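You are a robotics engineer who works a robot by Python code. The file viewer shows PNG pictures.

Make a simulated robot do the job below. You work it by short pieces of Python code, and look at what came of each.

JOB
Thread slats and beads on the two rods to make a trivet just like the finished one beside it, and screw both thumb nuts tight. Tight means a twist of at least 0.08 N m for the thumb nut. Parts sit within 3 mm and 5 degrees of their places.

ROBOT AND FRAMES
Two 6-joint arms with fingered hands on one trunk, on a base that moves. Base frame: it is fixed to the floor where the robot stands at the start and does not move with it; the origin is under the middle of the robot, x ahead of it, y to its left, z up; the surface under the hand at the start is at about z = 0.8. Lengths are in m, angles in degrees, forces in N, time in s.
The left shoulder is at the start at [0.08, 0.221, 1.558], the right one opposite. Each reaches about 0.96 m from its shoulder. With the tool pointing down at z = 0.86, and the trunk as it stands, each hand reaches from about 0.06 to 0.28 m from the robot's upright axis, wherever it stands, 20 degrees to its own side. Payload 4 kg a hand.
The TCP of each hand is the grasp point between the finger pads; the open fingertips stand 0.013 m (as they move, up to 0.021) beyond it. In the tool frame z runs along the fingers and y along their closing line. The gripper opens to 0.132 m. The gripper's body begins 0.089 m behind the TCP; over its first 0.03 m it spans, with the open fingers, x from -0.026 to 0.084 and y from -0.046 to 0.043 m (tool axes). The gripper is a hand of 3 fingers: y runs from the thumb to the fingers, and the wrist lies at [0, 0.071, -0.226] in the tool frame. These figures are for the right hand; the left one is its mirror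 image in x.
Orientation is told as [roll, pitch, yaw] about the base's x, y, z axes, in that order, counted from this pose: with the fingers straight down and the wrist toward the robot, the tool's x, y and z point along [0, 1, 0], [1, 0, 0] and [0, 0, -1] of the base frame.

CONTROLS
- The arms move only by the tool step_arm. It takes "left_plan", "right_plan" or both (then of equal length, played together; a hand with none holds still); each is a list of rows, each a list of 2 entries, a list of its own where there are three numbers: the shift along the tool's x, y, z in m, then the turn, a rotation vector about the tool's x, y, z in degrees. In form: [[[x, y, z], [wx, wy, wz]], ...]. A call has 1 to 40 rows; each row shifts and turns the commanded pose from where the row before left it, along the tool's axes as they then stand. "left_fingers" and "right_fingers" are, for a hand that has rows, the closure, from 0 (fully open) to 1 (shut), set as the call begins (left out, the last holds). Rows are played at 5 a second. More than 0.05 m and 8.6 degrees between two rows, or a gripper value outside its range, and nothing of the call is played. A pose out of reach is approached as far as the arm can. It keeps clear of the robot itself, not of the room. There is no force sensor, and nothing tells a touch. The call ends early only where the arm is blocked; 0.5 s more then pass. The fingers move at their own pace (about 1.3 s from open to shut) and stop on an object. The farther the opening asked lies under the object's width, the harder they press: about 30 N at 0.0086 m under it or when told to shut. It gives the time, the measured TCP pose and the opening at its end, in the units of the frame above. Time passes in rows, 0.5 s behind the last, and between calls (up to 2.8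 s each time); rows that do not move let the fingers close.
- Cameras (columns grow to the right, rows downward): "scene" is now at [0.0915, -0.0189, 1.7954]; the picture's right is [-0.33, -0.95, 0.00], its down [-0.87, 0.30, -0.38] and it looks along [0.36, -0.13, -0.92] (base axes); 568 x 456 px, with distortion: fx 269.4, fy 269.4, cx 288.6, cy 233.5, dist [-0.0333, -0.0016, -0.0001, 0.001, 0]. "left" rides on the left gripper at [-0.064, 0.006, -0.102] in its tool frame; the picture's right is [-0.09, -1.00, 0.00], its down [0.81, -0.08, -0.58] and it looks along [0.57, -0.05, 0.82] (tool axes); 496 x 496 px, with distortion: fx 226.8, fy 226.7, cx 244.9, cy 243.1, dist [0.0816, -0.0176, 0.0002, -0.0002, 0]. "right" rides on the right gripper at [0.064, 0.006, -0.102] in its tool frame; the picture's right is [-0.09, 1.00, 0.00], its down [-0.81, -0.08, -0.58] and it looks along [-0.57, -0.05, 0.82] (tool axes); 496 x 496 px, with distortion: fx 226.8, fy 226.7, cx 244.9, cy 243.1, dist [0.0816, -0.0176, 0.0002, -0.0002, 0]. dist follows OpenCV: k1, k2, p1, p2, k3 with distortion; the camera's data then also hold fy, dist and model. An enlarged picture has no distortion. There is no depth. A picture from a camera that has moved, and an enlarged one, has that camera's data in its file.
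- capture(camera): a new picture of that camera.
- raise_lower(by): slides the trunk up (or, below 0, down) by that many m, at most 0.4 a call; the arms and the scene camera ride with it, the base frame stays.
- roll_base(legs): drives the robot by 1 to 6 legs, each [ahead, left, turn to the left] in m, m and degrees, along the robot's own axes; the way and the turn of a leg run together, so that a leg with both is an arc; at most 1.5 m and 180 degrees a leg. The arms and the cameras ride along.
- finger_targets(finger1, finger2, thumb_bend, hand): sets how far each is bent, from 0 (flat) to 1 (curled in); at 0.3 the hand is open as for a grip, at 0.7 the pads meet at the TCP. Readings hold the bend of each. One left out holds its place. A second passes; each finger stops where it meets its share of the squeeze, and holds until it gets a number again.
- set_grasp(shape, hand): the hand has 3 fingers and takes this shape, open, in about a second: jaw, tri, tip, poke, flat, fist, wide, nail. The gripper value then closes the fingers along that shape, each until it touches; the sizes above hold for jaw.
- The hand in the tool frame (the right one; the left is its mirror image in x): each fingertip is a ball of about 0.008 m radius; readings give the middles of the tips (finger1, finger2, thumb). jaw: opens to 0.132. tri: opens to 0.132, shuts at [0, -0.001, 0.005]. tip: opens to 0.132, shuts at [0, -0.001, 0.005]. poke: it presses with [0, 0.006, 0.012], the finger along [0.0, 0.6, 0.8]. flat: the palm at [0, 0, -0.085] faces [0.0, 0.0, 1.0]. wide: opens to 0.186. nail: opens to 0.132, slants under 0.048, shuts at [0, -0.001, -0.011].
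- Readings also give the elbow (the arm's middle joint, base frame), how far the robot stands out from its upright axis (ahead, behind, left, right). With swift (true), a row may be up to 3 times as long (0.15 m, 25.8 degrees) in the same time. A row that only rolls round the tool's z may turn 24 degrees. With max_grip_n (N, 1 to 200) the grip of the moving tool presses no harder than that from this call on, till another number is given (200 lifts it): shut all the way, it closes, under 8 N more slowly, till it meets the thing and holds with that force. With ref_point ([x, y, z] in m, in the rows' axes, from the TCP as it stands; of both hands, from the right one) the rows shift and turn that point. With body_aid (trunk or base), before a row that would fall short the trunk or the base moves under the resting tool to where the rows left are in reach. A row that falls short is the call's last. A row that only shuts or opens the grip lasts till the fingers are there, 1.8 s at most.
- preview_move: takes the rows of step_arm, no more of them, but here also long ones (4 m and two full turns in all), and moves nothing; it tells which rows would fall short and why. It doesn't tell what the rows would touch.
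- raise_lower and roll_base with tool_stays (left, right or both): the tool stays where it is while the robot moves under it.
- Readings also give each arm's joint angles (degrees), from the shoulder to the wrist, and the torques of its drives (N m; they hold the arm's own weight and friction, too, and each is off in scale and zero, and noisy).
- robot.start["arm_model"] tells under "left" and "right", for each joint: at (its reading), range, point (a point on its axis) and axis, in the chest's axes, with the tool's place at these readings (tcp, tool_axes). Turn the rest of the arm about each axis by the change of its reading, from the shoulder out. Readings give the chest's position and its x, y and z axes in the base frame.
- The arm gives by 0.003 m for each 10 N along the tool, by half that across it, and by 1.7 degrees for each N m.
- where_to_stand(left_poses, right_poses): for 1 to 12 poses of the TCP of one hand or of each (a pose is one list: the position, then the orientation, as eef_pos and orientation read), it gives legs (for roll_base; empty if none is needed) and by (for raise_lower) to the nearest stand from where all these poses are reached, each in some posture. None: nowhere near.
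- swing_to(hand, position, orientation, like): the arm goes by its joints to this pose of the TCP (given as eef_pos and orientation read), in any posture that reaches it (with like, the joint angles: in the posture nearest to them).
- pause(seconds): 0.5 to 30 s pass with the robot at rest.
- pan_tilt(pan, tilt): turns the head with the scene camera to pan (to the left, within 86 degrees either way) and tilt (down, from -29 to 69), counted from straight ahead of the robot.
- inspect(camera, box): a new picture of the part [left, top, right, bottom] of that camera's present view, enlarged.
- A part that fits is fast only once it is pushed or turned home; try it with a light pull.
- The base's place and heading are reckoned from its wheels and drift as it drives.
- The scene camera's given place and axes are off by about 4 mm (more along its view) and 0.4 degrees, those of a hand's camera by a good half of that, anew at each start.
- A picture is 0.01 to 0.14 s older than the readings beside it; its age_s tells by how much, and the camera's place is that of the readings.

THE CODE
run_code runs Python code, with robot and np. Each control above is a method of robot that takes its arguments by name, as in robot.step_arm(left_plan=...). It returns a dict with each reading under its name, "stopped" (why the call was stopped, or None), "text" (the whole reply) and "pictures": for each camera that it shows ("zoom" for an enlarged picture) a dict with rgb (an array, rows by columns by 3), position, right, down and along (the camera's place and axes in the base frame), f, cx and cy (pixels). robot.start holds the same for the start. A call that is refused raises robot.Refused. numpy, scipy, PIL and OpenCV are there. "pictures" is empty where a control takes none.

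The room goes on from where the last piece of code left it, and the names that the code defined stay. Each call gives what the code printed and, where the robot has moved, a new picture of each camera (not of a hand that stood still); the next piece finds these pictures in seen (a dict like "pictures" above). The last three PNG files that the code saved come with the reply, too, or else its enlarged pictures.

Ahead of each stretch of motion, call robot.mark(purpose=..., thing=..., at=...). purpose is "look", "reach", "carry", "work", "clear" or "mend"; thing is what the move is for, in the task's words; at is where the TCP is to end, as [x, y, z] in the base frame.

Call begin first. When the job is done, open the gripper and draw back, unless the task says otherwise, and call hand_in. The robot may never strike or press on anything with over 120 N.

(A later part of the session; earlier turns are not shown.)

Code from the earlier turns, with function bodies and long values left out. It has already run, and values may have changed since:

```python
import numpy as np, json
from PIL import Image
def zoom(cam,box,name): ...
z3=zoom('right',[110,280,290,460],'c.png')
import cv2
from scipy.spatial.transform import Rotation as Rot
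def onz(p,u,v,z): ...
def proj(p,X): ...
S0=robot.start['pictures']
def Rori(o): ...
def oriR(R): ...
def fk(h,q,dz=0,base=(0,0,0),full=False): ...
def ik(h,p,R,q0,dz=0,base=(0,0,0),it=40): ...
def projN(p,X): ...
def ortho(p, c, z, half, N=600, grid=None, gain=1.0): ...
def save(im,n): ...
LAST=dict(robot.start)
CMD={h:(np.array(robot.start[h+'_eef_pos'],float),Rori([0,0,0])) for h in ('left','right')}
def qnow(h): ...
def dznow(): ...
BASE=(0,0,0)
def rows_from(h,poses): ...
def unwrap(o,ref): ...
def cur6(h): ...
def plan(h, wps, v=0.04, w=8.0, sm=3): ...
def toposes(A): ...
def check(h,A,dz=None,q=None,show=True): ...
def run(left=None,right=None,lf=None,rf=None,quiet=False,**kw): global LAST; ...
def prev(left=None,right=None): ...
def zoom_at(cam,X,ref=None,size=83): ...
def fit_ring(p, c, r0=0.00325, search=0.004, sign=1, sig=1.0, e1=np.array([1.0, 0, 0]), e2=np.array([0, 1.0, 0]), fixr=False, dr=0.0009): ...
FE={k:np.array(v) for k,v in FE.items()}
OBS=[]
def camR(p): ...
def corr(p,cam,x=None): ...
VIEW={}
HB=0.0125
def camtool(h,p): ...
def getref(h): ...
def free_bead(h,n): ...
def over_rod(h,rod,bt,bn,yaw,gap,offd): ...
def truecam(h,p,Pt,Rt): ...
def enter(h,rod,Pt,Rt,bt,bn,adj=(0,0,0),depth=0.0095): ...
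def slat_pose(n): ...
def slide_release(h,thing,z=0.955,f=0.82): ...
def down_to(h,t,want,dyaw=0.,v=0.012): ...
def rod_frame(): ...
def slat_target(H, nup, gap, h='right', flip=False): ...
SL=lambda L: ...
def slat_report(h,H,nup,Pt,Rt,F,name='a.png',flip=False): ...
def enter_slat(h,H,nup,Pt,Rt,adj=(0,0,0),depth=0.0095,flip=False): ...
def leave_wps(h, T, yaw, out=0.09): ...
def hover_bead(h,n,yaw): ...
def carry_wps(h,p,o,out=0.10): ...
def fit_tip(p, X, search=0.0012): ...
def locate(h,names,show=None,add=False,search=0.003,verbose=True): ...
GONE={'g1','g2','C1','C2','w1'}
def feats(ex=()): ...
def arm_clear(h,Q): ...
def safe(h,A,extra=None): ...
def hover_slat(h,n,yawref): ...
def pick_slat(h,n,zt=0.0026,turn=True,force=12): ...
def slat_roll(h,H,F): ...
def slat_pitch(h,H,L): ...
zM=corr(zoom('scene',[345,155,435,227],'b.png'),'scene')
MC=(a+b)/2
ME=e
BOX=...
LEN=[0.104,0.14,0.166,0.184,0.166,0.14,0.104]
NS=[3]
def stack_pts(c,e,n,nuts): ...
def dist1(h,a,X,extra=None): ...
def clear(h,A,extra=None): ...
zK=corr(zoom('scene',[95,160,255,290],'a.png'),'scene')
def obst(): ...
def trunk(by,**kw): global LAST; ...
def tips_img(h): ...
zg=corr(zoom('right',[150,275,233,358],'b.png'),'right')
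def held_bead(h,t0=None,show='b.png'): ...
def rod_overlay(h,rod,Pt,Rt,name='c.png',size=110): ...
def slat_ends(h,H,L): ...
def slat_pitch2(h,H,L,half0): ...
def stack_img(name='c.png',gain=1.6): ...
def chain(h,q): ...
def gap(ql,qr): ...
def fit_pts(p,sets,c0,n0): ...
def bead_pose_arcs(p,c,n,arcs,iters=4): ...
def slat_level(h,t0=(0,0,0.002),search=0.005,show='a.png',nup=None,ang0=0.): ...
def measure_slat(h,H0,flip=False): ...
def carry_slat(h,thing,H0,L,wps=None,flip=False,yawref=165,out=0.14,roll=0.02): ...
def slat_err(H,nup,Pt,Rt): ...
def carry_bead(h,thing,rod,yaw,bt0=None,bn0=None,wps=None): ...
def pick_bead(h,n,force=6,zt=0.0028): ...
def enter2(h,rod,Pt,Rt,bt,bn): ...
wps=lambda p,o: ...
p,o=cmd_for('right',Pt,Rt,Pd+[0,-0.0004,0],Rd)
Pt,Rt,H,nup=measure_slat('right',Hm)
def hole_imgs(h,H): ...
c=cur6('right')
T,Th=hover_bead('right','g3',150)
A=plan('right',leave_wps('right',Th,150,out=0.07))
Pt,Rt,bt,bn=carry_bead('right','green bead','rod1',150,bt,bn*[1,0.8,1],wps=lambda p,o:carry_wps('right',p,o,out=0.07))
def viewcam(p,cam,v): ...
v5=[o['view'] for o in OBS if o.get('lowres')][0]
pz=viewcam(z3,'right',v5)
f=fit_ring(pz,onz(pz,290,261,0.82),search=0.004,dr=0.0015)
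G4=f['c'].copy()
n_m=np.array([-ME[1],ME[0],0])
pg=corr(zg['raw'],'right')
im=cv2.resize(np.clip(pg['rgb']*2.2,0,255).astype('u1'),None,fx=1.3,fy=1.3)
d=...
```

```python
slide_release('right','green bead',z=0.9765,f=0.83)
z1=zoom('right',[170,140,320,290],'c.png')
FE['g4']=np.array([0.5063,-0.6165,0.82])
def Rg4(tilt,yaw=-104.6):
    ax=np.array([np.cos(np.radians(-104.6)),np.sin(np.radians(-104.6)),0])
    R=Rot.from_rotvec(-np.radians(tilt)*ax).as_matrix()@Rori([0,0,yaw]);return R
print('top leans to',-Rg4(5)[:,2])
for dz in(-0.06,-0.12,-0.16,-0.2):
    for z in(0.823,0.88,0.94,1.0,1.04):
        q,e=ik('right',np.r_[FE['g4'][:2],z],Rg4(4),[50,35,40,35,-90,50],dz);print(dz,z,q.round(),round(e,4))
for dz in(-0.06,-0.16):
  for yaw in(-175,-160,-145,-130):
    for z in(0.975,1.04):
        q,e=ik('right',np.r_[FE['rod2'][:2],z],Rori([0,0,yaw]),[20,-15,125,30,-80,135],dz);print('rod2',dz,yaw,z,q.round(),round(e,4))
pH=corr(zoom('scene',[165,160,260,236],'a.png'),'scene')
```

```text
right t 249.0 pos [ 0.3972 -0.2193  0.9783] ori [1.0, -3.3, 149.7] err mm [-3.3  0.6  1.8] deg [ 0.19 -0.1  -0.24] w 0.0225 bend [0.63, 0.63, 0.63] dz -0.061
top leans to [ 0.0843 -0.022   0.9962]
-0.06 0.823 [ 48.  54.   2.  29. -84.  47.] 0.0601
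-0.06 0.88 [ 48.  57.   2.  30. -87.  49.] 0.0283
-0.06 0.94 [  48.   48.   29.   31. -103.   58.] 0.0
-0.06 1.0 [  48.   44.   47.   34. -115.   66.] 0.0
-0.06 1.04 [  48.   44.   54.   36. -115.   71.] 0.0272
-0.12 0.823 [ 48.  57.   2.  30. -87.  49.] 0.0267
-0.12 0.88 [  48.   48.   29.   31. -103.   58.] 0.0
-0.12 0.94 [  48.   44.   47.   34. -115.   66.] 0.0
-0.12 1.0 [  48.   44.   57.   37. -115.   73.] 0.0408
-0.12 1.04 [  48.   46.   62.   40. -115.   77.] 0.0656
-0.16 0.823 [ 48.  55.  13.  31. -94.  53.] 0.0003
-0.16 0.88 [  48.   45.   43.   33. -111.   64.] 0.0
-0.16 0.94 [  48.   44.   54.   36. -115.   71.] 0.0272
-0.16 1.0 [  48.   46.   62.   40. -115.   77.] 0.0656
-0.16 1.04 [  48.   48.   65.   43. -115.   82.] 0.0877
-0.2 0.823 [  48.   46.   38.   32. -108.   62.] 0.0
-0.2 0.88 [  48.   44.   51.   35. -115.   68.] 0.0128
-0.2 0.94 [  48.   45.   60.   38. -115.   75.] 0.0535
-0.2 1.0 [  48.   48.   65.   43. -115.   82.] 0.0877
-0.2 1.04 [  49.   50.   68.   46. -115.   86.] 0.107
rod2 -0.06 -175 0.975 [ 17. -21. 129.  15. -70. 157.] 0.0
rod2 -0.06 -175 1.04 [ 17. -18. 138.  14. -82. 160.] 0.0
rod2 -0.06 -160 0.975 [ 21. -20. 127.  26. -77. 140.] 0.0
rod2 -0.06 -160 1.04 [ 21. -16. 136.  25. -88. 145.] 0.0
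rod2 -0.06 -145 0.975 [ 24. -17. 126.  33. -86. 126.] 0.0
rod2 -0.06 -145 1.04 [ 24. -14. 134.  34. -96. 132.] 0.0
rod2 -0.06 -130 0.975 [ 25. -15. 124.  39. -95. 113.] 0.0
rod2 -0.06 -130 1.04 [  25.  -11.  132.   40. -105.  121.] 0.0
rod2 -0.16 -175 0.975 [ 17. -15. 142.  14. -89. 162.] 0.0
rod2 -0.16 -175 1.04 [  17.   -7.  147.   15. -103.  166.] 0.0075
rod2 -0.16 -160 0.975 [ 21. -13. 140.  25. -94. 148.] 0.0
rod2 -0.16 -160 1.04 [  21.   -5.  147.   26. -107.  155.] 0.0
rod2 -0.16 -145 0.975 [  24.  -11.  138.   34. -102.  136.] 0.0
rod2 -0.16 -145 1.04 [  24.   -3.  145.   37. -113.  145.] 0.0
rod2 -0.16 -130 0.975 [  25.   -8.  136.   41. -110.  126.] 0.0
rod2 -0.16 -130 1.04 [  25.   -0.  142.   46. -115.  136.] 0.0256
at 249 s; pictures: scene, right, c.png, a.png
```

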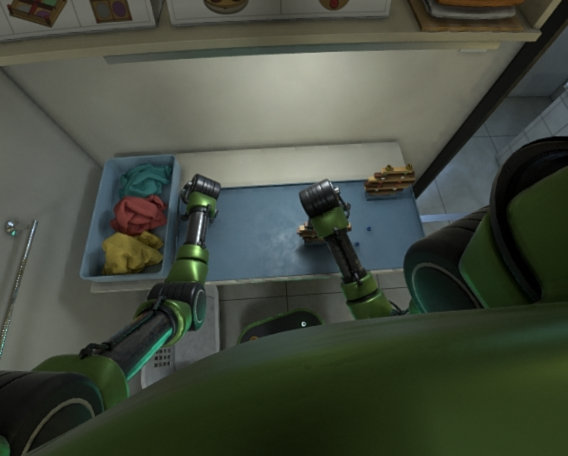

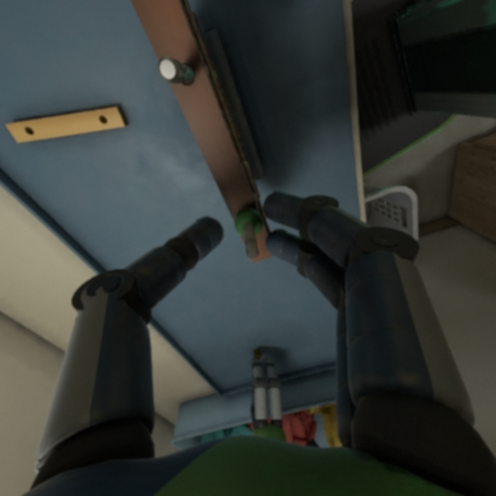

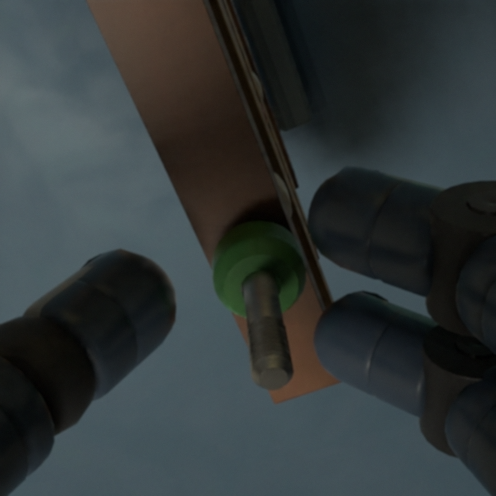

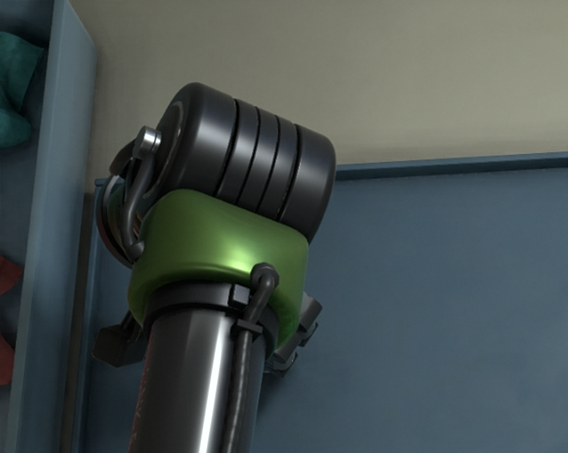

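```python
import os,glob
fs=sorted(glob.glob('*_left.png'),key=os.path.getmtime);print(len(fs),fs[-14:])
print(Image.open(fs[-3]).info)
p=corr(robot.inspect(camera='right',box=[210,330,330,450])['pictures']['zoom'],'right');save(np.clip(p['rgb']*1.8,0,255).astype('u1'),'a.png')
```

```text
0 []
Traceback (most recent call last):
  File "code97", line 4, in <module>
    print(Image.open(fs[-3]).info)
                     ~~^^^^
IndexError: list index out of range
at 249 s; pictures: none, as the robot has not moved
```

```python
p=corr(robot.inspect(camera='right',box=[210,330,330,450])['pictures']['zoom'],'right');save(np.clip(p['rgb']*1.8,0,255).astype('u1'),'a.png')
# start pose of the left hand, seen by the head camera (zK): draw cross-sections of assumed size
P,R=np.array([0.5991,0.2213,0.9413]),Rori([0,0,0]);k=2.5
im=cv2.resize(np.clip(zK['rgb']*1.5,0,255).astype('u1'),None,fx=k,fy=k,interpolation=cv2.INTER_CUBIC)
ax=np.array([0,-0.638,0.77]);e2=np.cross(ax,[1,0,0])
for s,r_ in((0.03,0.035),(0.05,0.035),(0.07,0.035),(0.09,0.035)):
    for t in np.linspace(0,6.283,50):
        X=np.array([0,0.071,-0.226])+s*ax+r_*(np.cos(t)*np.array([1,0,0])+np.sin(t)*e2);u=proj(zK,P+R@X)*k;cv2.circle(im,(int(u[0]),int(u[1])),1,(255,0,255),-1)
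for z in(-0.095,-0.115,-0.135):
    for t in np.linspace(0,6.283,50):
        u=proj(zK,P+R@np.array([0.027*np.cos(t),0.045*np.sin(t),z]))*k;cv2.circle(im,(int(u[0]),int(u[1])),1,(0,255,255),-1)
save(im[0:750,250:950],'b.png')
```

```text
at 249 s; pictures: a.png, b.png
```

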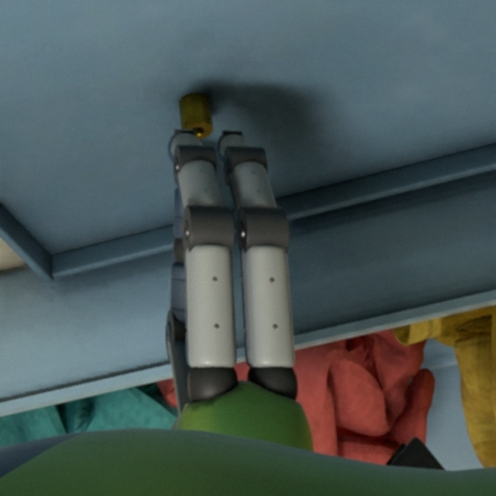

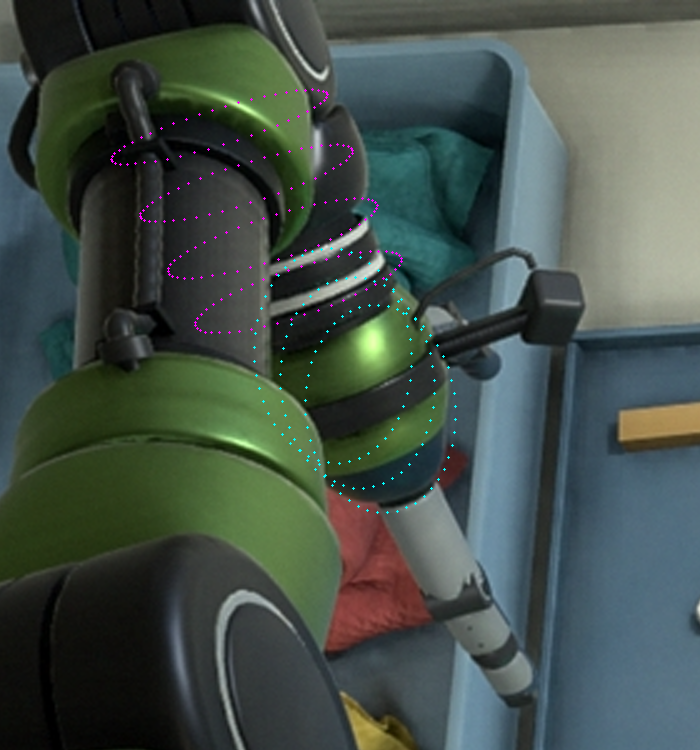

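```python
def ortho_m(p,z,a0,a1,n0,n1,s=0.00025,gain=1.8):
    ii,jj=np.mgrid[0:int((n1-n0)/s),0:int((a1-a0)/s)]
    X=np.r_[MC[:2],z]+(a0+jj*s)[...,None]*ME+(n1-ii*s)[...,None]*n_m
    u,v=projN(p,X);im=np.clip(cv2.remap(p['rgb'],u.astype('f4'),v.astype('f4'),cv2.INTER_CUBIC)*gain,0,255).astype('u1');ov=im.copy()
    for a in np.arange(np.ceil(a0*100),a1*100)/100:
        j=int((a-a0)/s);cv2.line(ov,(j,0),(j,im.shape[0]),(255,255,0),1)
    for n in np.arange(np.ceil(n0*100),n1*100)/100:
        i=int((n1-n)/s);cv2.line(ov,(0,i),(im.shape[1],i),(255,255,0),1)
    im=cv2.addWeighted(ov,.3,im,.7,0)
    for a in np.arange(np.ceil(a0*100),a1*100)/100:cv2.putText(im,'%d'%round(a*1000),(int((a-a0)/s)+2,10),0,.35,(255,255,255),1)
    for n in np.arange(np.ceil(n0*100),n1*100)/100:cv2.putText(im,'%d'%round(n*1000),(2,int((n1-n)/s)-2),0,.35,(255,255,255),1)
    return im
save(ortho_m(corr(zM['raw'],'scene'),0.83,-0.10,0.14,-0.05,0.09),'a.png')
save(np.hstack([ortho_m(pg,0.83,0.02,0.12,-0.04,0.08,gain=2.5),ortho_m(pz,0.8235,-0.02,0.14,-0.04,0.08)]),'b.png')
```

```text
at 249 s; pictures: a.png, b.png
```

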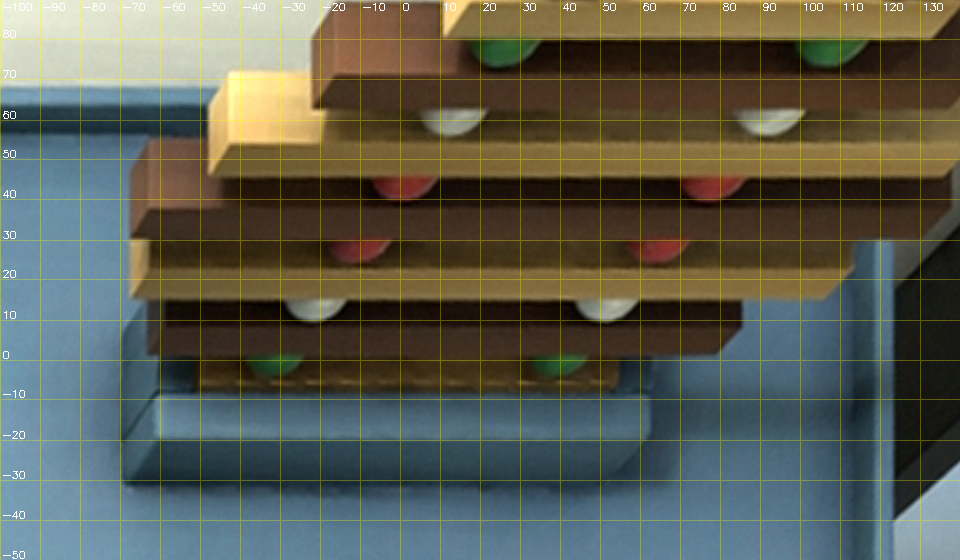

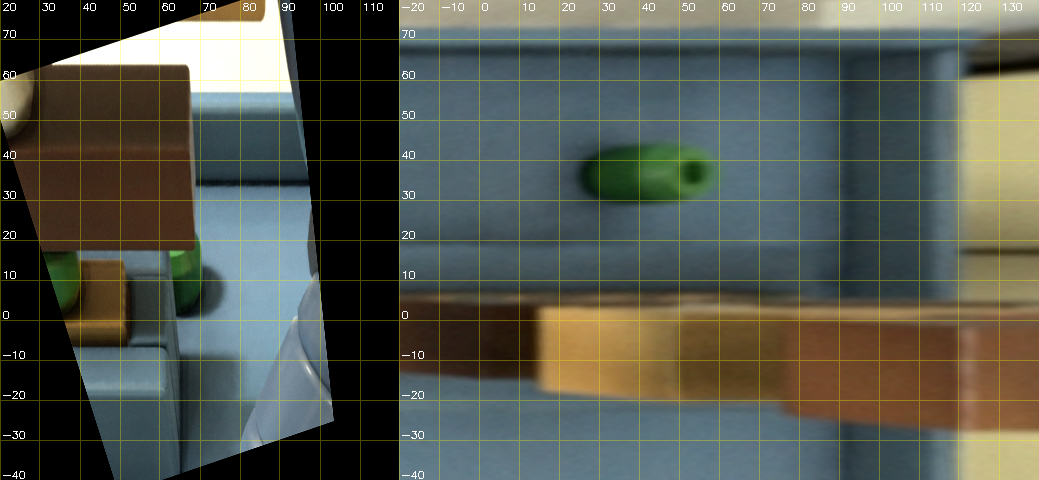

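```python
BOX[6]=((-0.031,0.031),(-0.035,0.06),(-0.175,-0.138));BOX[7]=((-0.045,0.045),(-0.005,0.11),(-0.27,-0.175))
def stack_pts(c,e,n,nuts):
    nn=np.array([e[1],-e[0]]);P=[]
    for i in range(n):
        for z in(0.835+0.025*i,0.8225+0.025*i):
            for w in(-0.008,0.008):P+=[[*(c[:2]+s*e[:2]+w*nn),z] for s in np.linspace(-LEN[i]/2,LEN[i]/2,21)]
    for w in(-0.02,0.02):P+=[[*(c[:2]+s*e[:2]+w*nn),0.83] for s in np.linspace(-0.062,0.062,21)]
    if nuts:P+=[[*(c[:2]+(s+a)*e[:2]+b*nn),1.003] for s in(-0.035,0.035) for a,b in((0.008,0),(-0.008,0),(0,0.008),(0,-0.008))]
    return np.array(P)
def mpt(a,n,z): return np.r_[MC[:2],z]+a*ME+n*n_m
def o_g4(tilt,yaw): return unwrap(oriR(Rg4(tilt,yaw)),yaw)
def smooth_rows(X,v=0.04,w=7.8,sm=3):
    # X: dense poses (xyz, euler); retime at bounded speed, then round off
    Rs=Rot.from_matrix(np.array([Rori(x[3:]) for x in X]));ang=np.degrees((Rs[:-1].inv()*Rs[1:]).magnitude())
    vv=v if np.isscalar(v) else v[1:]
    T=np.r_[0,np.cumsum(np.maximum(np.maximum(np.linalg.norm(np.diff(X[:,:3],axis=0),axis=1)/vv,ang/w),1e-6))]
    n=int(np.ceil(T[-1]));K=10;t=np.arange(-K*(sm-1),K*(n+sm-1)+1)/K*T[-1]/n
    D=np.stack([np.interp(t,T,X[:,i]) for i in range(6)],1);L=K*(sm-1)+1
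    return np.array([D[K*k:K*k+L].mean(0) for k in range(1,n+sm)])
def jpath(h,qs,yaw0,n=40,dz=None):
    dz=dznow() if dz is None else dz;X=[];y=yaw0
    for a,b in zip(qs[:-1],qs[1:]):
        for t in np.linspace(0,1,n):
            p,R=fk(h,a+t*(b-a),dz,BASE);o=unwrap(oriR(R),y);y=o[2];X.append(np.r_[p,o])
    return np.array(X)
def line(a,b,n=20): return np.array([a+t*(b-a) for t in np.linspace(0,1,n)])
c=cur6('right');dz=dznow()
s0=np.r_[c[0]+0.01,c[1]-0.005,1.045,0,0,138];s1=np.r_[mpt(0.085,0.02,1.035),o_g4(-6,-100)]
s2=np.r_[mpt(0.075,0.05,1.0),o_g4(1,-103)];s3=np.r_[mpt(0.0595,0.0445,0.97),o_g4(3.5,-100)]
qa,ea=ik('right',s0[:3],Rori(s0[3:]),qnow('right'),dz);qb,eb=ik('right',s1[:3],Rori(s1[3:]),[48,44,50,35,-110,65],dz);print(qa,ea,qb,eb)
J=jpath('right',[qa,qb],138);print(J[::4].round(3))
for s in(s2,s3):print(ik('right',s[:3],Rori(s[3:]),qb,dz))
O=obst()
for z,dzz,n in((0.97,-0.06,0.0445),(0.93,-0.1,0.0445),(0.89,-0.14,0.0445),(0.845,-0.185,0.0445),(0.845,-0.185,0.0395),(0.8232,-0.185,0.0395)):
    s=np.r_[mpt(0.0585,n,z),o_g4(3.5,-100)];q,e=ik('right',s[:3],Rori(s[3:]),qb,dzz);print(z,q.round(),round(e,4),'clear %.1f'%(1000*dist1('right',s,O['model'][O['model'][:,2]>0.84])))
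```

```text
[  -8.9424  -10.1585  132.2154  -30.0073  -93.6365 -138.748 ] 6.300476601868557e-08 [  52.4488   37.9522   64.4667   38.0322 -115.       60.3651] 0.03548411738899745
[[  0.411  -0.225   1.045   0.     -0.    138.   ]
 [  0.456  -0.214   1.029 -12.089  -9.325 118.873]
 [  0.508  -0.221   1.025 -19.428 -21.116  99.261]
 [  0.558  -0.251   1.028 -20.974 -33.429  77.329]
 [  0.6    -0.302   1.032 -15.022 -43.758  50.221]
 [  0.626  -0.368   1.034  -1.228 -48.687  16.493]
 [  0.633  -0.442   1.034  13.942 -45.729 -18.391]
 [  0.619  -0.515   1.031  22.364 -36.42  -47.273]
 [  0.587  -0.579   1.028  23.049 -24.194 -70.191]
 [  0.542  -0.628   1.029  17.773 -11.683 -90.032]]
(array([  48.7129,   46.6815,   42.655 ,   33.7508, -112.1768,   61.2633]), np.float64(6.170260916132377e-06))
(array([  47.1432,   47.8587,   35.2335,   31.1189, -109.4427,   57.7055]), np.float64(3.566678706762476e-07))
0.97 [  47.   48.   35.   31. -109.   58.] 0.0 clear 15.1
0.93 [  47.   48.   35.   31. -109.   58.] 0.0 clear 12.7
0.89 [  47.   48.   35.   31. -109.   58.] 0.0 clear 10.3
0.845 [  47.   48.   35.   31. -109.   58.] 0.0 clear 10.5
0.845 [  47.   46.   38.   31. -111.   58.] 0.0 clear 5.5
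0.8232 [  47.   49.   30.   30. -106.   55.] 0.0 clear 5.4
at 249 s; pictures: none, as the robot has not moved
```

```python
ps=corr(S0['scene'],'scene')
for uv in((300,155),(390,150)):X=onz(ps,*uv,0.802);print('table back edge',X,(X-MC)@n_m)
s1=np.r_[mpt(0.08,0.055,1.03),o_g4(-8,-100)];qb,eb=ik('right',s1[:3],Rori(s1[3:]),[48,44,50,35,-110,65],dz);print(qb,eb)
qm=(qa+qb)/2+np.array([0,-3,0,0,-12,0])
J=jpath('right',[qa,qm,qb],138)
J[:,:3]+=np.linspace(0,1,len(J))[:,None]*(s1[:3]-J[-1,:3])
s3=np.r_[mpt(0.0595,0.047,0.968),o_g4(3.5,-102)];s2=np.r_[mpt(0.068,0.052,0.995),o_g4(1,-102)]
X=np.vstack([line(c,np.r_[c[0],c[1],1.035,c[3:]]),line(np.r_[c[0],c[1],1.035,c[3:]],J[0]),J,line(J[-1],s2),line(s2,s3)])
vv=np.r_[np.full(len(X)-40,0.04),np.full(40,0.018)]
AG=smooth_rows(X,vv);print(len(AG));print(AG[::3].round(3))
Q,E=check('right',AG);print(E.round(4));out=clear('right',AG);arm_clear('right',Q)
print('max n',max((a[:3]-MC)@n_m for a in AG),'gap to left',min(gap(qnow('left'),q) for q in Q))
rows=rows_from('right',toposes(AG));print(max(np.linalg.norm(r[0]) for r in rows),max(np.linalg.norm(r[1]) for r in rows))
if len(AG)<=40:prev(right=AG)
```

```text
table back edge [ 0.823  -0.3298  0.802 ] 0.27197743506404926
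table back edge [ 0.7205 -0.7345  0.802 ] 0.27463938500850954
[  50.463    41.6139   56.7663   37.8839 -115.       58.3598] 0.005274870825386941
41
[[   0.401   -0.22     0.987    1.211   -3.289  149.926]
 [   0.41    -0.223    1.041   -0.446   -1.292  139.224]
 [   0.438   -0.213    1.024   -8.134   -9.504  120.729]
 [   0.472   -0.213    1.01   -11.96   -20.057  101.73 ]
 [   0.506   -0.228    1.001  -10.529  -29.467   80.305]
 [   0.536   -0.258    0.994   -3.914  -35.636   55.434]
 [   0.557   -0.3      0.987    5.774  -36.649   28.268]
 [   0.578   -0.356    0.985   13.13   -34.432    2.143]
 [   0.596   -0.424    0.99    17.636  -30.912  -22.563]
 [   0.595   -0.493    0.996   19.829  -24.558  -45.476]
 [   0.577   -0.555    1.004   18.782  -16.367  -66.458]
 [   0.547   -0.608    1.017   14.264   -7.504  -86.163]
 [   0.519   -0.634    1.017    5.204   -0.734 -101.008]
 [   0.516   -0.619    0.972   -3.096    0.141 -102.004]]
right n 41 maxerr 0.0076 qmin [  -8.  -14.   35.  -28. -115. -147.] qmax [ 50.  48. 132.  37. -82.  60.] end [  47.   48.   35.   32. -108.   59.]
[0.     0.     0.     0.     0.     0.     0.     0.     0.     0.     0.     0.     0.     0.     0.     0.     0.     0.     0.     0.0034 0.0072 0.0076
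 0.0073 0.0069 0.0066 0.0063 0.006  0.0057 0.0054 0.0051 0.0048 0.0045 0.0042 0.0039 0.0036 0.0024 0.     0.     0.     0.     0.    ]
 clearance rod1 [-3, -3, -3, 12, 23, 18, 16, 18, 28, 39, 48, 57, 65, 62, 61, 62, 65, 71, 79, 89, 101, 117, 137, 159, 182, 203, 217, 232, 247, 263, 279, 296, 311, 326, 340, 354, 365, 367, 362, 357, 353, 352]
 clearance model [213, 215, 221, 228, 226, 221, 216, 211, 206, 202, 197, 191, 182, 172, 163, 154, 145, 137, 129, 120, 110, 100, 91, 82, 70, 60, 53, 44, 38, 35, 31, 30, 30, 31, 37, 43, 38, 34, 28, 21, 18, 17]
 clearance stack [2, 9, 30, 54, 65, 59, 53, 48, 47, 48, 53, 61, 72, 83, 91, 91, 93, 97, 103, 107, 109, 113, 122, 133, 145, 157, 170, 184, 197, 210, 222, 235, 247, 259, 270, 280, 289, 287, 279, 272, 267, 265]
max n 0.09358870284697178 gap to left 0.19927668863067638
0.026468879770503724 7.62563873720608
at 249 s; pictures: none, as the robot has not moved
```

```python
s1=np.r_[mpt(0.08,0.06,1.03),o_g4(-12,-100)];qb,eb=ik('right',s1[:3],Rori(s1[3:]),[48,44,50,35,-110,65],dz);print(qb,eb)
s0=np.r_[c[0]+0.012,c[1]-0.005,1.05,0,0,142];qa,ea=ik('right',s0[:3],Rori(s0[3:]),qnow('right'),dz)
J=jpath('right',[qa,qb],142)
X=np.vstack([line(c,np.r_[c[0],c[1],1.035,c[3:]]),line(np.r_[c[0],c[1],1.035,c[3:]],J[0]),J,line(J[-1],s2),line(s2,s3)])
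vv=np.r_[np.full(len(X)-40,0.04),np.full(40,0.018)]
AG=smooth_rows(X,vv,w=8.4);print(len(AG),AG[:,2].round(3))
Q,E=check('right',AG);out=clear('right',AG);arm_clear('right',Q);assert E.max()<0.002 and len(AG)<=40
prev(right=AG)
```

```text
[  51.0408   39.7895   59.6465   39.5888 -114.44     56.6799] 3.202014861053961e-07
39 [0.987 1.014 1.039 1.045 1.04  1.035 1.031 1.029 1.027 1.027 1.027 1.027 1.028 1.029 1.03  1.031 1.032 1.032 1.033 1.033 1.032 1.031 1.03  1.029 1.028 1.026
 1.025 1.024 1.023 1.023 1.023 1.024 1.026 1.026 1.017 1.001 0.984 0.972 0.968]
right n 39 maxerr 0.0000 qmin [  -7.  -14.   35.  -26. -114. -147.] qmax [ 50.  48. 132.  38. -82.  60.] end [  47.   48.   35.   32. -108.   59.]
 clearance rod1 [-3, -3, -3, 15, 27, 25, 29, 41, 58, 73, 82, 82, 84, 88, 95, 105, 117, 131, 147, 163, 180, 197, 216, 235, 251, 264, 276, 288, 301, 314, 326, 337, 349, 361, 370, 368, 362, 357, 353, 352]
 clearance model [213, 215, 221, 229, 226, 222, 216, 211, 206, 201, 195, 187, 179, 170, 160, 150, 140, 131, 122, 114, 104, 95, 87, 79, 72, 66, 62, 60, 55, 52, 51, 52, 54, 51, 44, 37, 29, 21, 18, 17]
 clearance stack [2, 9, 30, 56, 68, 64, 61, 62, 67, 78, 93, 108, 109, 111, 117, 125, 136, 148, 162, 177, 183, 190, 197, 204, 212, 221, 231, 239, 247, 256, 265, 275, 284, 290, 294, 289, 280, 272, 267, 265]
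every row is in reach
right fingertips at the last pose, as now bent (base frame): [[0.521, -0.638, 0.964], [0.497, -0.633, 0.965], [0.517, -0.597, 0.966]]
at 249 s; pictures: scene
```

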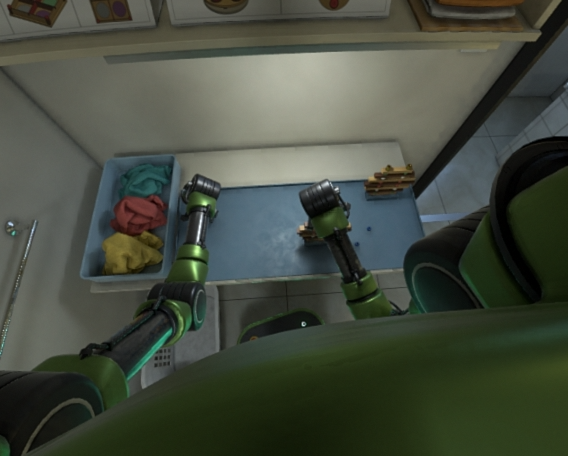

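```python
robot.mark(purpose='reach',thing='green bead',at=[0.509,-0.615,0.823])
r=run(right=AG);print(LAST['right_joint angles'])
ref=getref('right');P,R=camtool('right',ref)
p=corr(zoom_at('right',FE['g4'],ref),'right');f=fit_ring(p,FE['g4'],search=0.005);print(f['c'],f['r'],f['res'],'a,n',(f['c']-MC)@ME,(f['c']-MC)@n_m)
p=corr(robot.inspect(camera='right',box=[120,60,380,320])['pictures']['zoom'],'right')
save(ortho_m(p,0.82,0.0,0.14,-0.01,0.09,s=0.0002),'a.png')
z2=zoom('scene',[345,140,440,216],'b.png')
```

```text
right t 258.3 pos [ 0.514  -0.6173  0.97  ] ori [-3.5, 0.2, -101.9] err mm [-1.9 -0.3  2. ] deg [ 0.04 -0.01  0.1 ] w 0.0224 bend [0.63, 0.63, 0.63] dz -0.060
[47.4, 46.1, 0.0, 38.8, 32.1, -110.0, 60.1]
[ 0.5055 -0.6164  0.82  ] 0.0032604354312130534 0.0012701381404210243 a,n 0.061496806009241824 0.036757662316885376
at 258 s; pictures: scene, right, a.png, b.png
```

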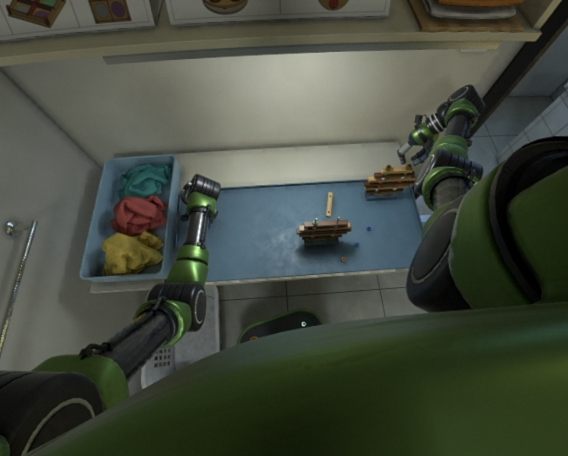

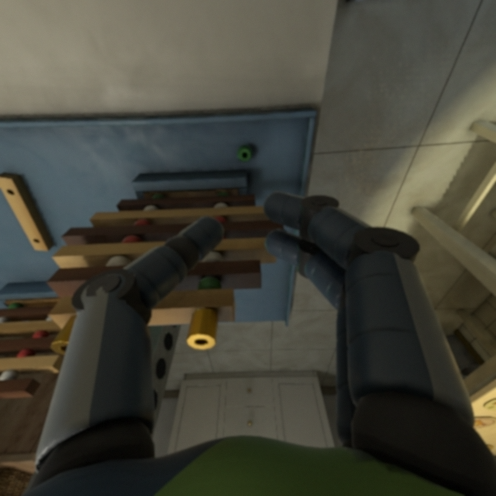

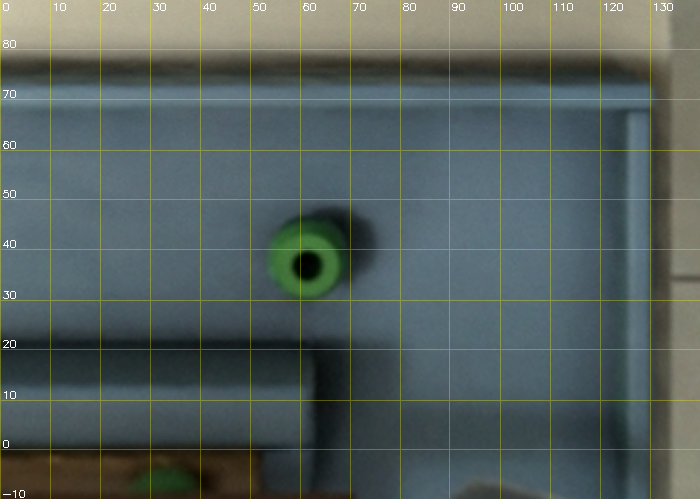

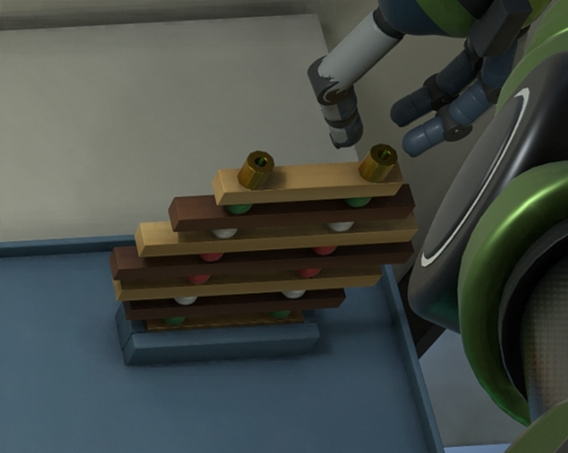

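```python
FE['g4']=np.r_[f['c'][:2],0.82]
sG=np.r_[mpt(0.0587,0.039,0.8232),o_g4(3.5,-102)];q,e=ik('right',sG[:3],Rori(sG[3:]),qnow('right'),-0.183)
_,_,pts,_=fk('right',q,-0.183,BASE,True);a,b=pts[2],pts[4];Xm=obst()['model']
t=np.clip((Xm-a)@(b-a)/((b-a)@(b-a)),0,1);dm=np.linalg.norm(Xm-a-t[:,None]*(b-a),axis=1).min();print(q.round(),e,a,b,'forearm axis to model',dm,'box',dist1('right',sG,Xm[Xm[:,2]>0.84]))
ql,el=ik('left',CMD['left'][0],CMD['left'][1],qnow('left'),-0.183);print(ql.round(),el)
assert dm>0.075 and el<1e-3
trunk(-0.123,tool_stays='left')
t=free_bead('right','g4')
z2=zoom('scene',[355,120,450,196],'a.png')
```

```text
[  47.   48.   31.   31. -105.   57.] 4.321193784267774e-07 [ 0.2852 -0.4448  1.1512] [ 0.507  -0.6868  1.0483] forearm axis to model 0.08274223975559734 box 0.0063941126764390545
[ -18.   18.   85.  -35.  -84. -120.] 1.6202658818244296e-06
left t 260.7 pos [0.5993 0.1208 0.849 ] ori [0.1, -0.1, -135.1] err mm [-1.3 -0.9  3. ] deg [-0.14  0.   -0.1 ] w 0.0233 bend [0.62, 0.63, 0.63] dz -0.182
right t 260.7 pos [ 0.5132 -0.6157  0.8487] ori [-3.5, 0.2, -101.9] err mm [-2.7  1.3  3.7] deg [ 0.04 -0.01  0.1 ] w 0.0224 bend [0.63, 0.63, 0.63] dz -0.182
None
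g4 in tool mm [-4.25  0.91 28.21] q 0.88
at 261 s; pictures: scene, right, b.png, a.png
```

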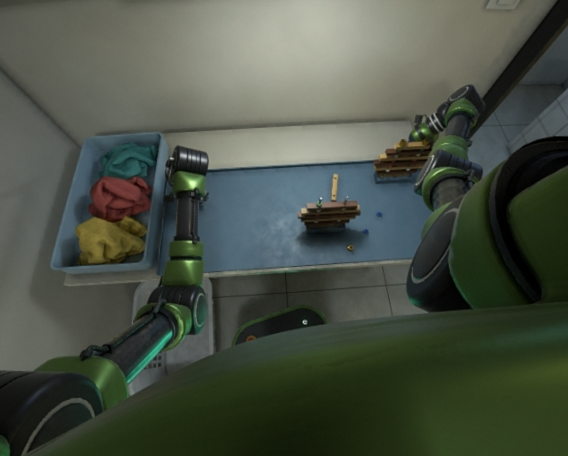

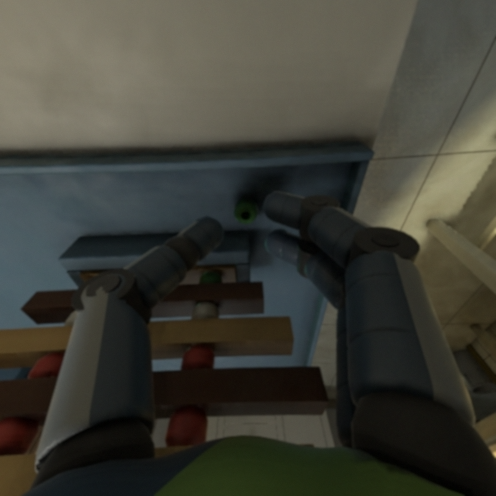

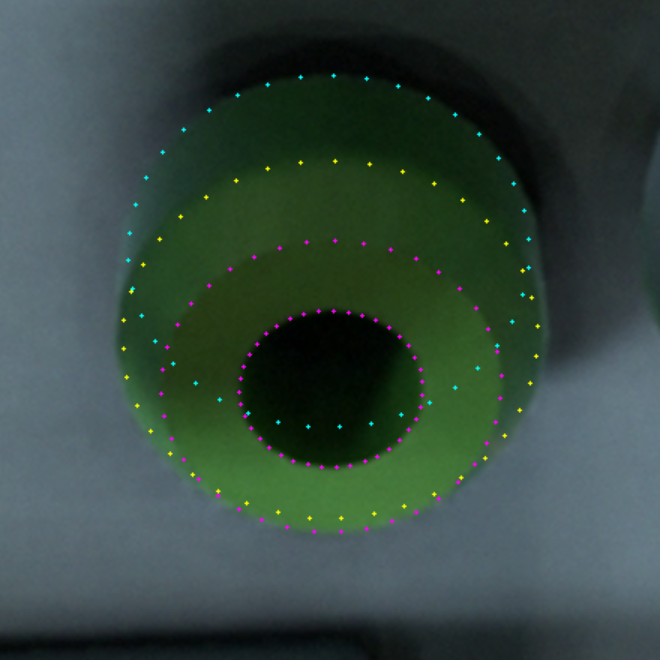

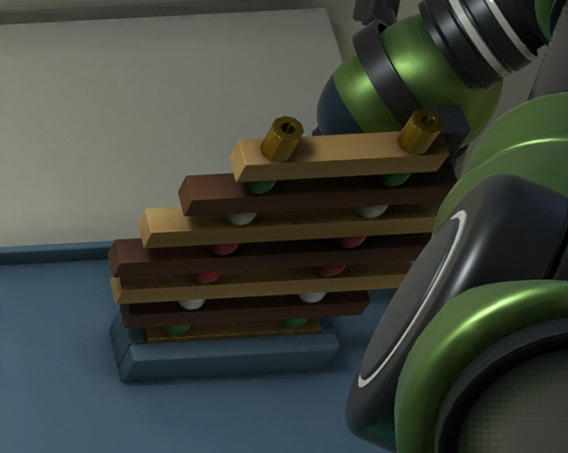

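```python
W=np.array([-0.001,0.0028,0.0033])
A=down_to('right',t,W,v=0.009);safe('right',A)
r=run(right=A);print(LAST['right_joint torques'])
t=free_bead('right','g4')
z2=zoom('right',[170,150,340,320],'a.png')
```

```text
right n 5 maxerr 0.0000 qmin [  47.   48.   27.   31. -107.   56.] qmax [  47.   49.   33.   32. -103.   59.] end [  47.   49.   27.   31. -103.   56.]
 clearance model [5, 4, 2, 2, 2, 2]
 forearm clearance {'rod1': 229, 'rod2': 174, 'model': 17, 'stack': 178, 'basket': 727}
right t 262.2 pos [ 0.5084 -0.6135  0.8229] ori [-3.5, 0.2, -101.9] err mm [-3.2  0.6  2.6] deg [ 0.04 -0.01  0.1 ] w 0.0224 bend [0.63, 0.63, 0.63] dz -0.183
[1.03, 18.71, 0.26, 6.47, 0.48, -0.49, -0.1]
g4 in tool mm [-0.89  1.49  3.18] q 0.93
at 262 s; pictures: scene, right, b.png, a.png
```

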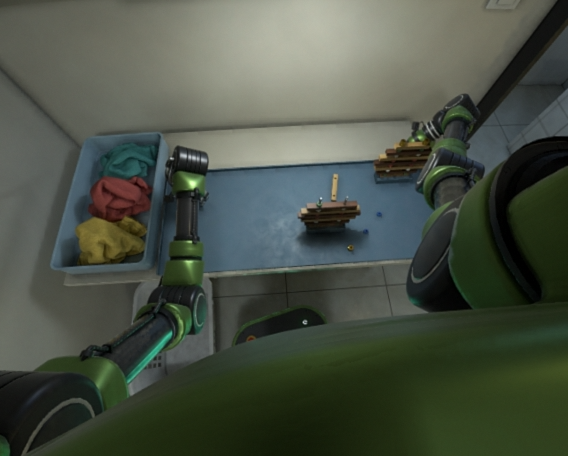

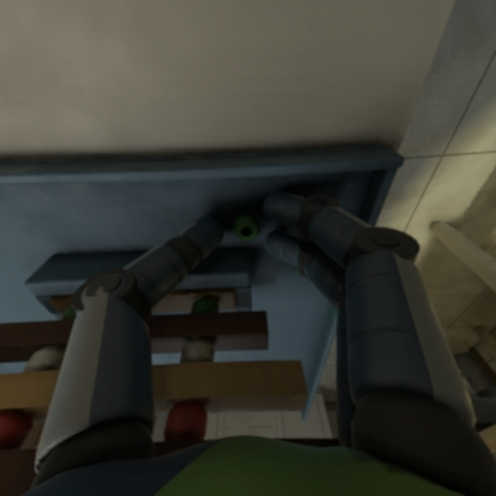

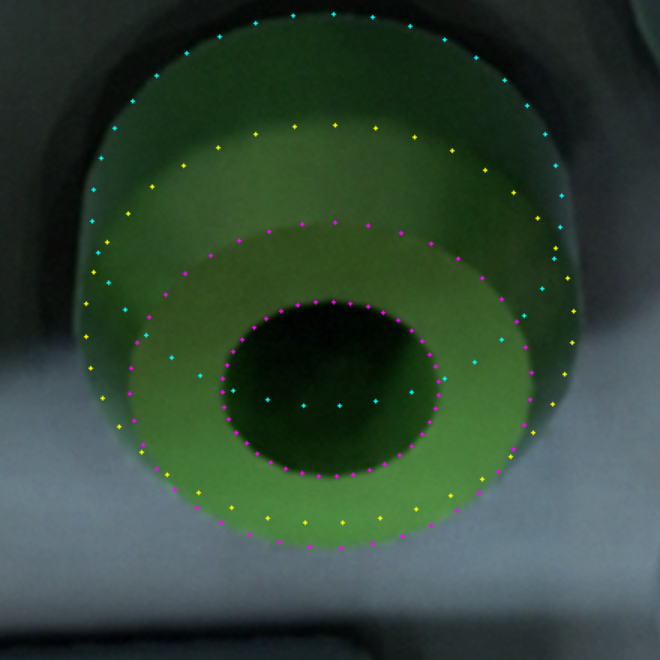

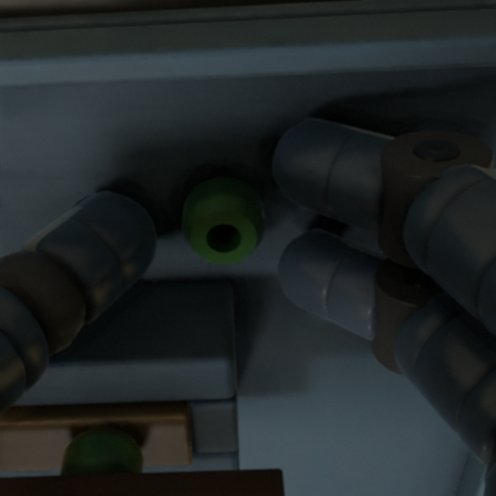

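```python
r=run(right=np.array([cur6('right')]),rf=1.0,max_grip_n=6);print(LAST['right_joint torques'],LAST['right_fingertips'])
GONE.add('g4');bt,bn=held_bead('right')
z2=zoom('right',[170,150,340,320],'a.png')
```

```text
right t 263.5 pos [ 0.5082 -0.6134  0.8226] ori [-3.5, 0.2, -101.9] err mm [-3.4  0.7  2.3] deg [ 0.04 -0.01  0.1 ] w 0.0057 bend [0.69, 0.68, 0.68] dz -0.183
[0.32, 18.44, -0.1, 6.27, 0.59, -0.43, 0.02] [[0.0115, 0.0096, 0.0052], [-0.0117, 0.011, 0.0048], [-0.0002, -0.0121, 0.0046]]
bead top in tool mm [0.38 2.97 2.37] lean(tool x,y) deg [-3.4  2.2] sd z 0.06 q 0.81
at 263 s; pictures: scene, right, b.png, a.png
```

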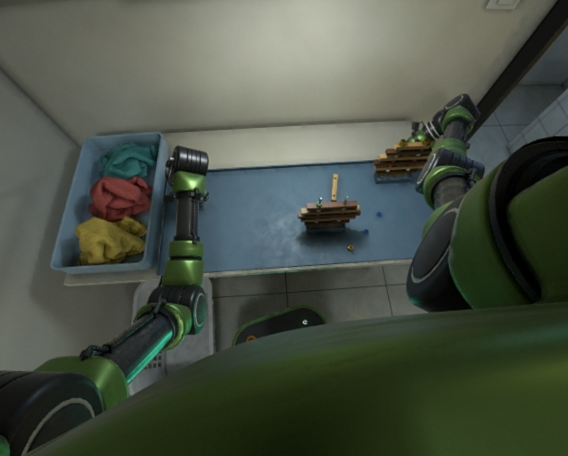

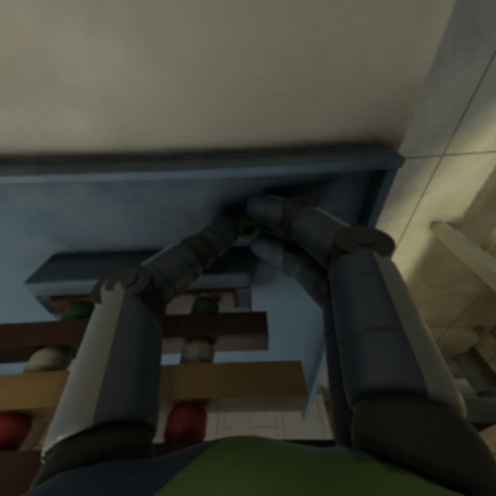

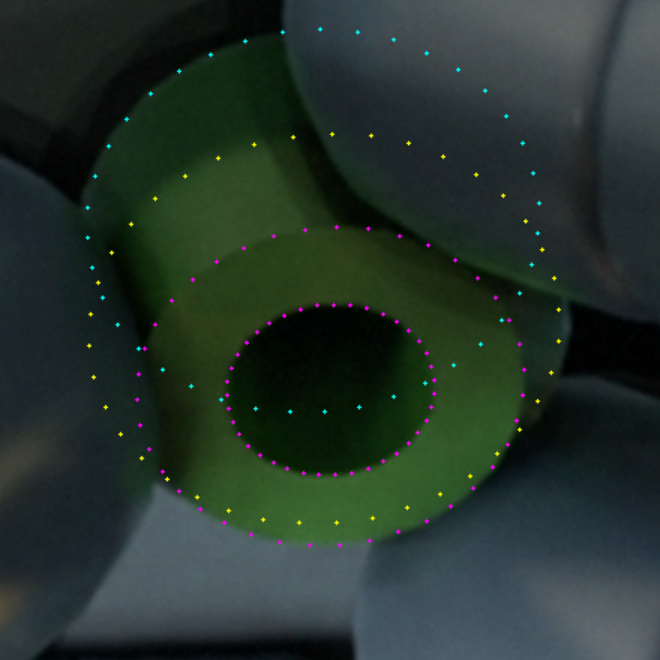

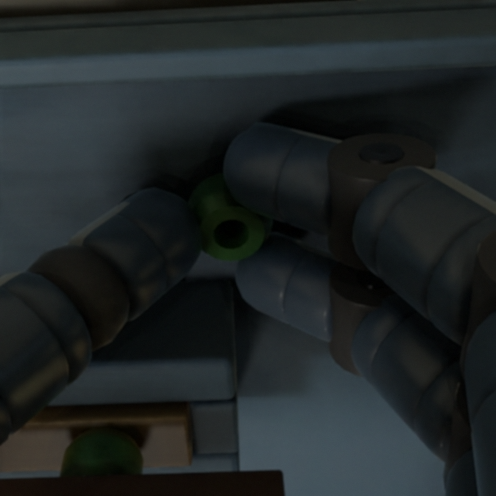

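```python
robot.mark(purpose='carry',thing='green bead',at=[0.378,-0.287,0.977])
c=cur6('right')
r=run(right=plan('right',[(c[:3]+0.002*n_m+[0,0,0.008],None,0.006),(c[:3]+0.008*n_m+[0,0,0.026],None,0.012)],sm=2))
trunk(0.123,tool_stays='left')
bt,bn=held_bead('right',bt)
c=cur6('right');print(c)
p,o=over_rod('right','rod2',bt,bn,-165,0.0045,np.array([-0.002,0.0005,0.002]))
wps=[(np.r_[mpt(0.055,0.05,1.01)],o_g4(-2,-112),0.025),(np.r_[mpt(0.03,0.035,1.052)],o_g4(-4,-135)),([0.43,-0.42,1.052],[0,0,-152]),(p+[0,0,0.026],o,0.035),(p,o,0.01)]
A=plan('right',wps);safe('right',A);print(A[:10,:3])
```

```text
right t 264.8 pos [ 0.5154 -0.6148  0.8495] ori [-3.5, 0.2, -101.9] err mm [-4.   1.3  3.2] deg [ 0.04 -0.01  0.1 ] w 0.0057 bend [0.69, 0.68, 0.68] dz -0.183
left t 267.6 pos [0.5989 0.1209 0.8485] ori [0.1, -0.1, -135.1] err mm [-1.7 -0.8  2.5] deg [-0.14  0.   -0.1 ] w 0.0233 bend [0.62, 0.63, 0.63] dz -0.061
right t 267.6 pos [ 0.5154 -0.6159  0.9719] ori [-3.5, 0.2, -101.9] err mm [-4.   0.2  2.6] deg [ 0.04 -0.01  0.1 ] w 0.0057 bend [0.69, 0.68, 0.68] dz -0.061
None
bead top in tool mm [0.39 3.13 2.35] lean(tool x,y) deg [-3.3  2.5] sd z 0.07 q 0.85
[   0.5194   -0.6161    0.9693   -3.4964    0.1587 -102.0048]
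right n 18 maxerr 0.0000 qmin [  21.  -15.   39.   23. -111.   62.] qmax [ 48.  46. 134.  44. -86. 152.] end [ 21. -15. 132.  23. -86. 150.]
 clearance rod2 [299, 299, 300, 301, 300, 294, 274, 239, 199, 161, 124, 89, 58, 33, 24, 16, 7, 2, 0]
 clearance model [19, 19, 20, 20, 19, 22, 29, 34, 35, 43, 73, 103, 133, 160, 177, 188, 185, 182, 181]
[[ 0.5194 -0.6157  0.9758]
 [ 0.5196 -0.6142  0.9936]
 [ 0.5186 -0.6091  1.0139]
 [ 0.5161 -0.6005  1.0295]
 [ 0.5125 -0.5894  1.0431]
 [ 0.5027 -0.5677  1.0507]
 [ 0.4866 -0.5346  1.052 ]
 [ 0.4691 -0.4991  1.052 ]
 [ 0.4515 -0.4636  1.052 ]
 [ 0.435  -0.4287  1.0516]]
at 268 s; pictures: scene, right, b.png
```

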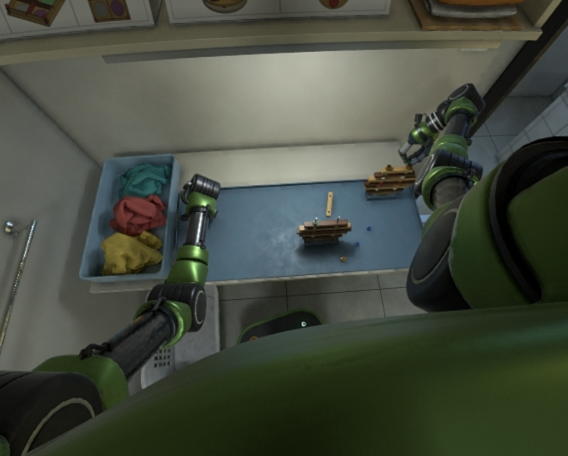

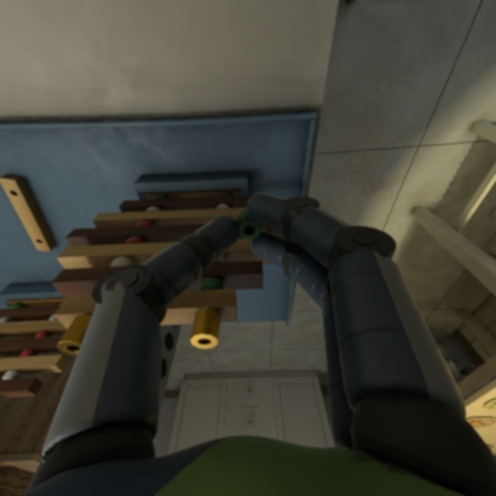

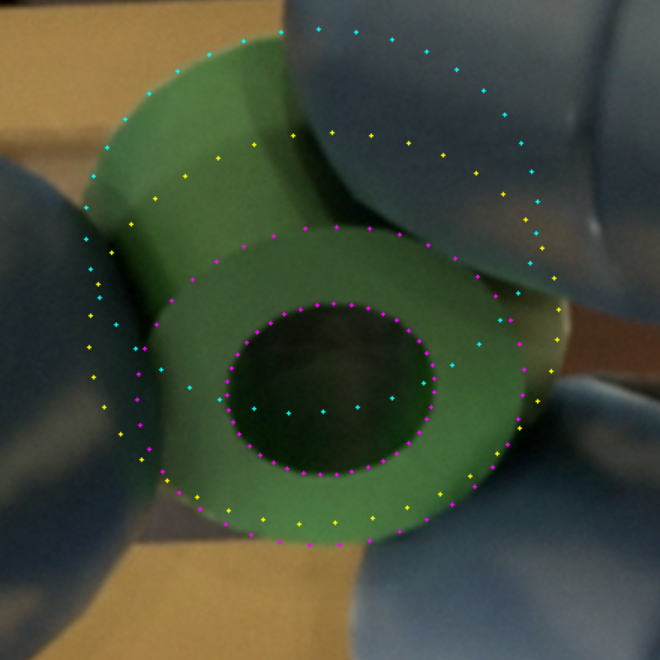

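```python
zN=corr(zoom('right',[165,285,248,368],'c.png'),'right')
r=run(right=A)
Pt,Rt=locate('right',feats(['rod2']),show='a.png',add=True)
bt,bn=held_bead('right',bt);e=Pt+Rt@(bt-HB*bn)-FE['rod2']
print('bottom minus rod mm',(e*1000).round(2),'lean',np.degrees((Rt@bn)[:2]).round(1))
```

```text
right t 272.2 pos [ 0.3799 -0.2846  1.0182] ori [-3.3, -2.5, -164.9] err mm [-1.9  0.9  2. ] deg [-0.02  0.    0.03] w 0.0064 bend [0.69, 0.69, 0.68] dz -0.062
  rod1 seen minus map mm [-0.04 -0.19] r 1.968 res 0.02 n 72
true-cmd mm [-2.82  1.12  2.76] deg [-0.02  0.06  0.  ] W [ 0.7  0.2 -0.1] cost 0.8 used ['E1', 'E2', 'b1', 'rod1'] bad []
bead top in tool mm [0.7  3.02 2.16] lean(tool x,y) deg [-1.5  1.2] sd z 0.04 q 0.84
bottom minus rod mm [-1.02  0.66  5.44] lean [ 1.8 -1.4]
at 272 s; pictures: scene, right, c.png, a.png, b.png
```

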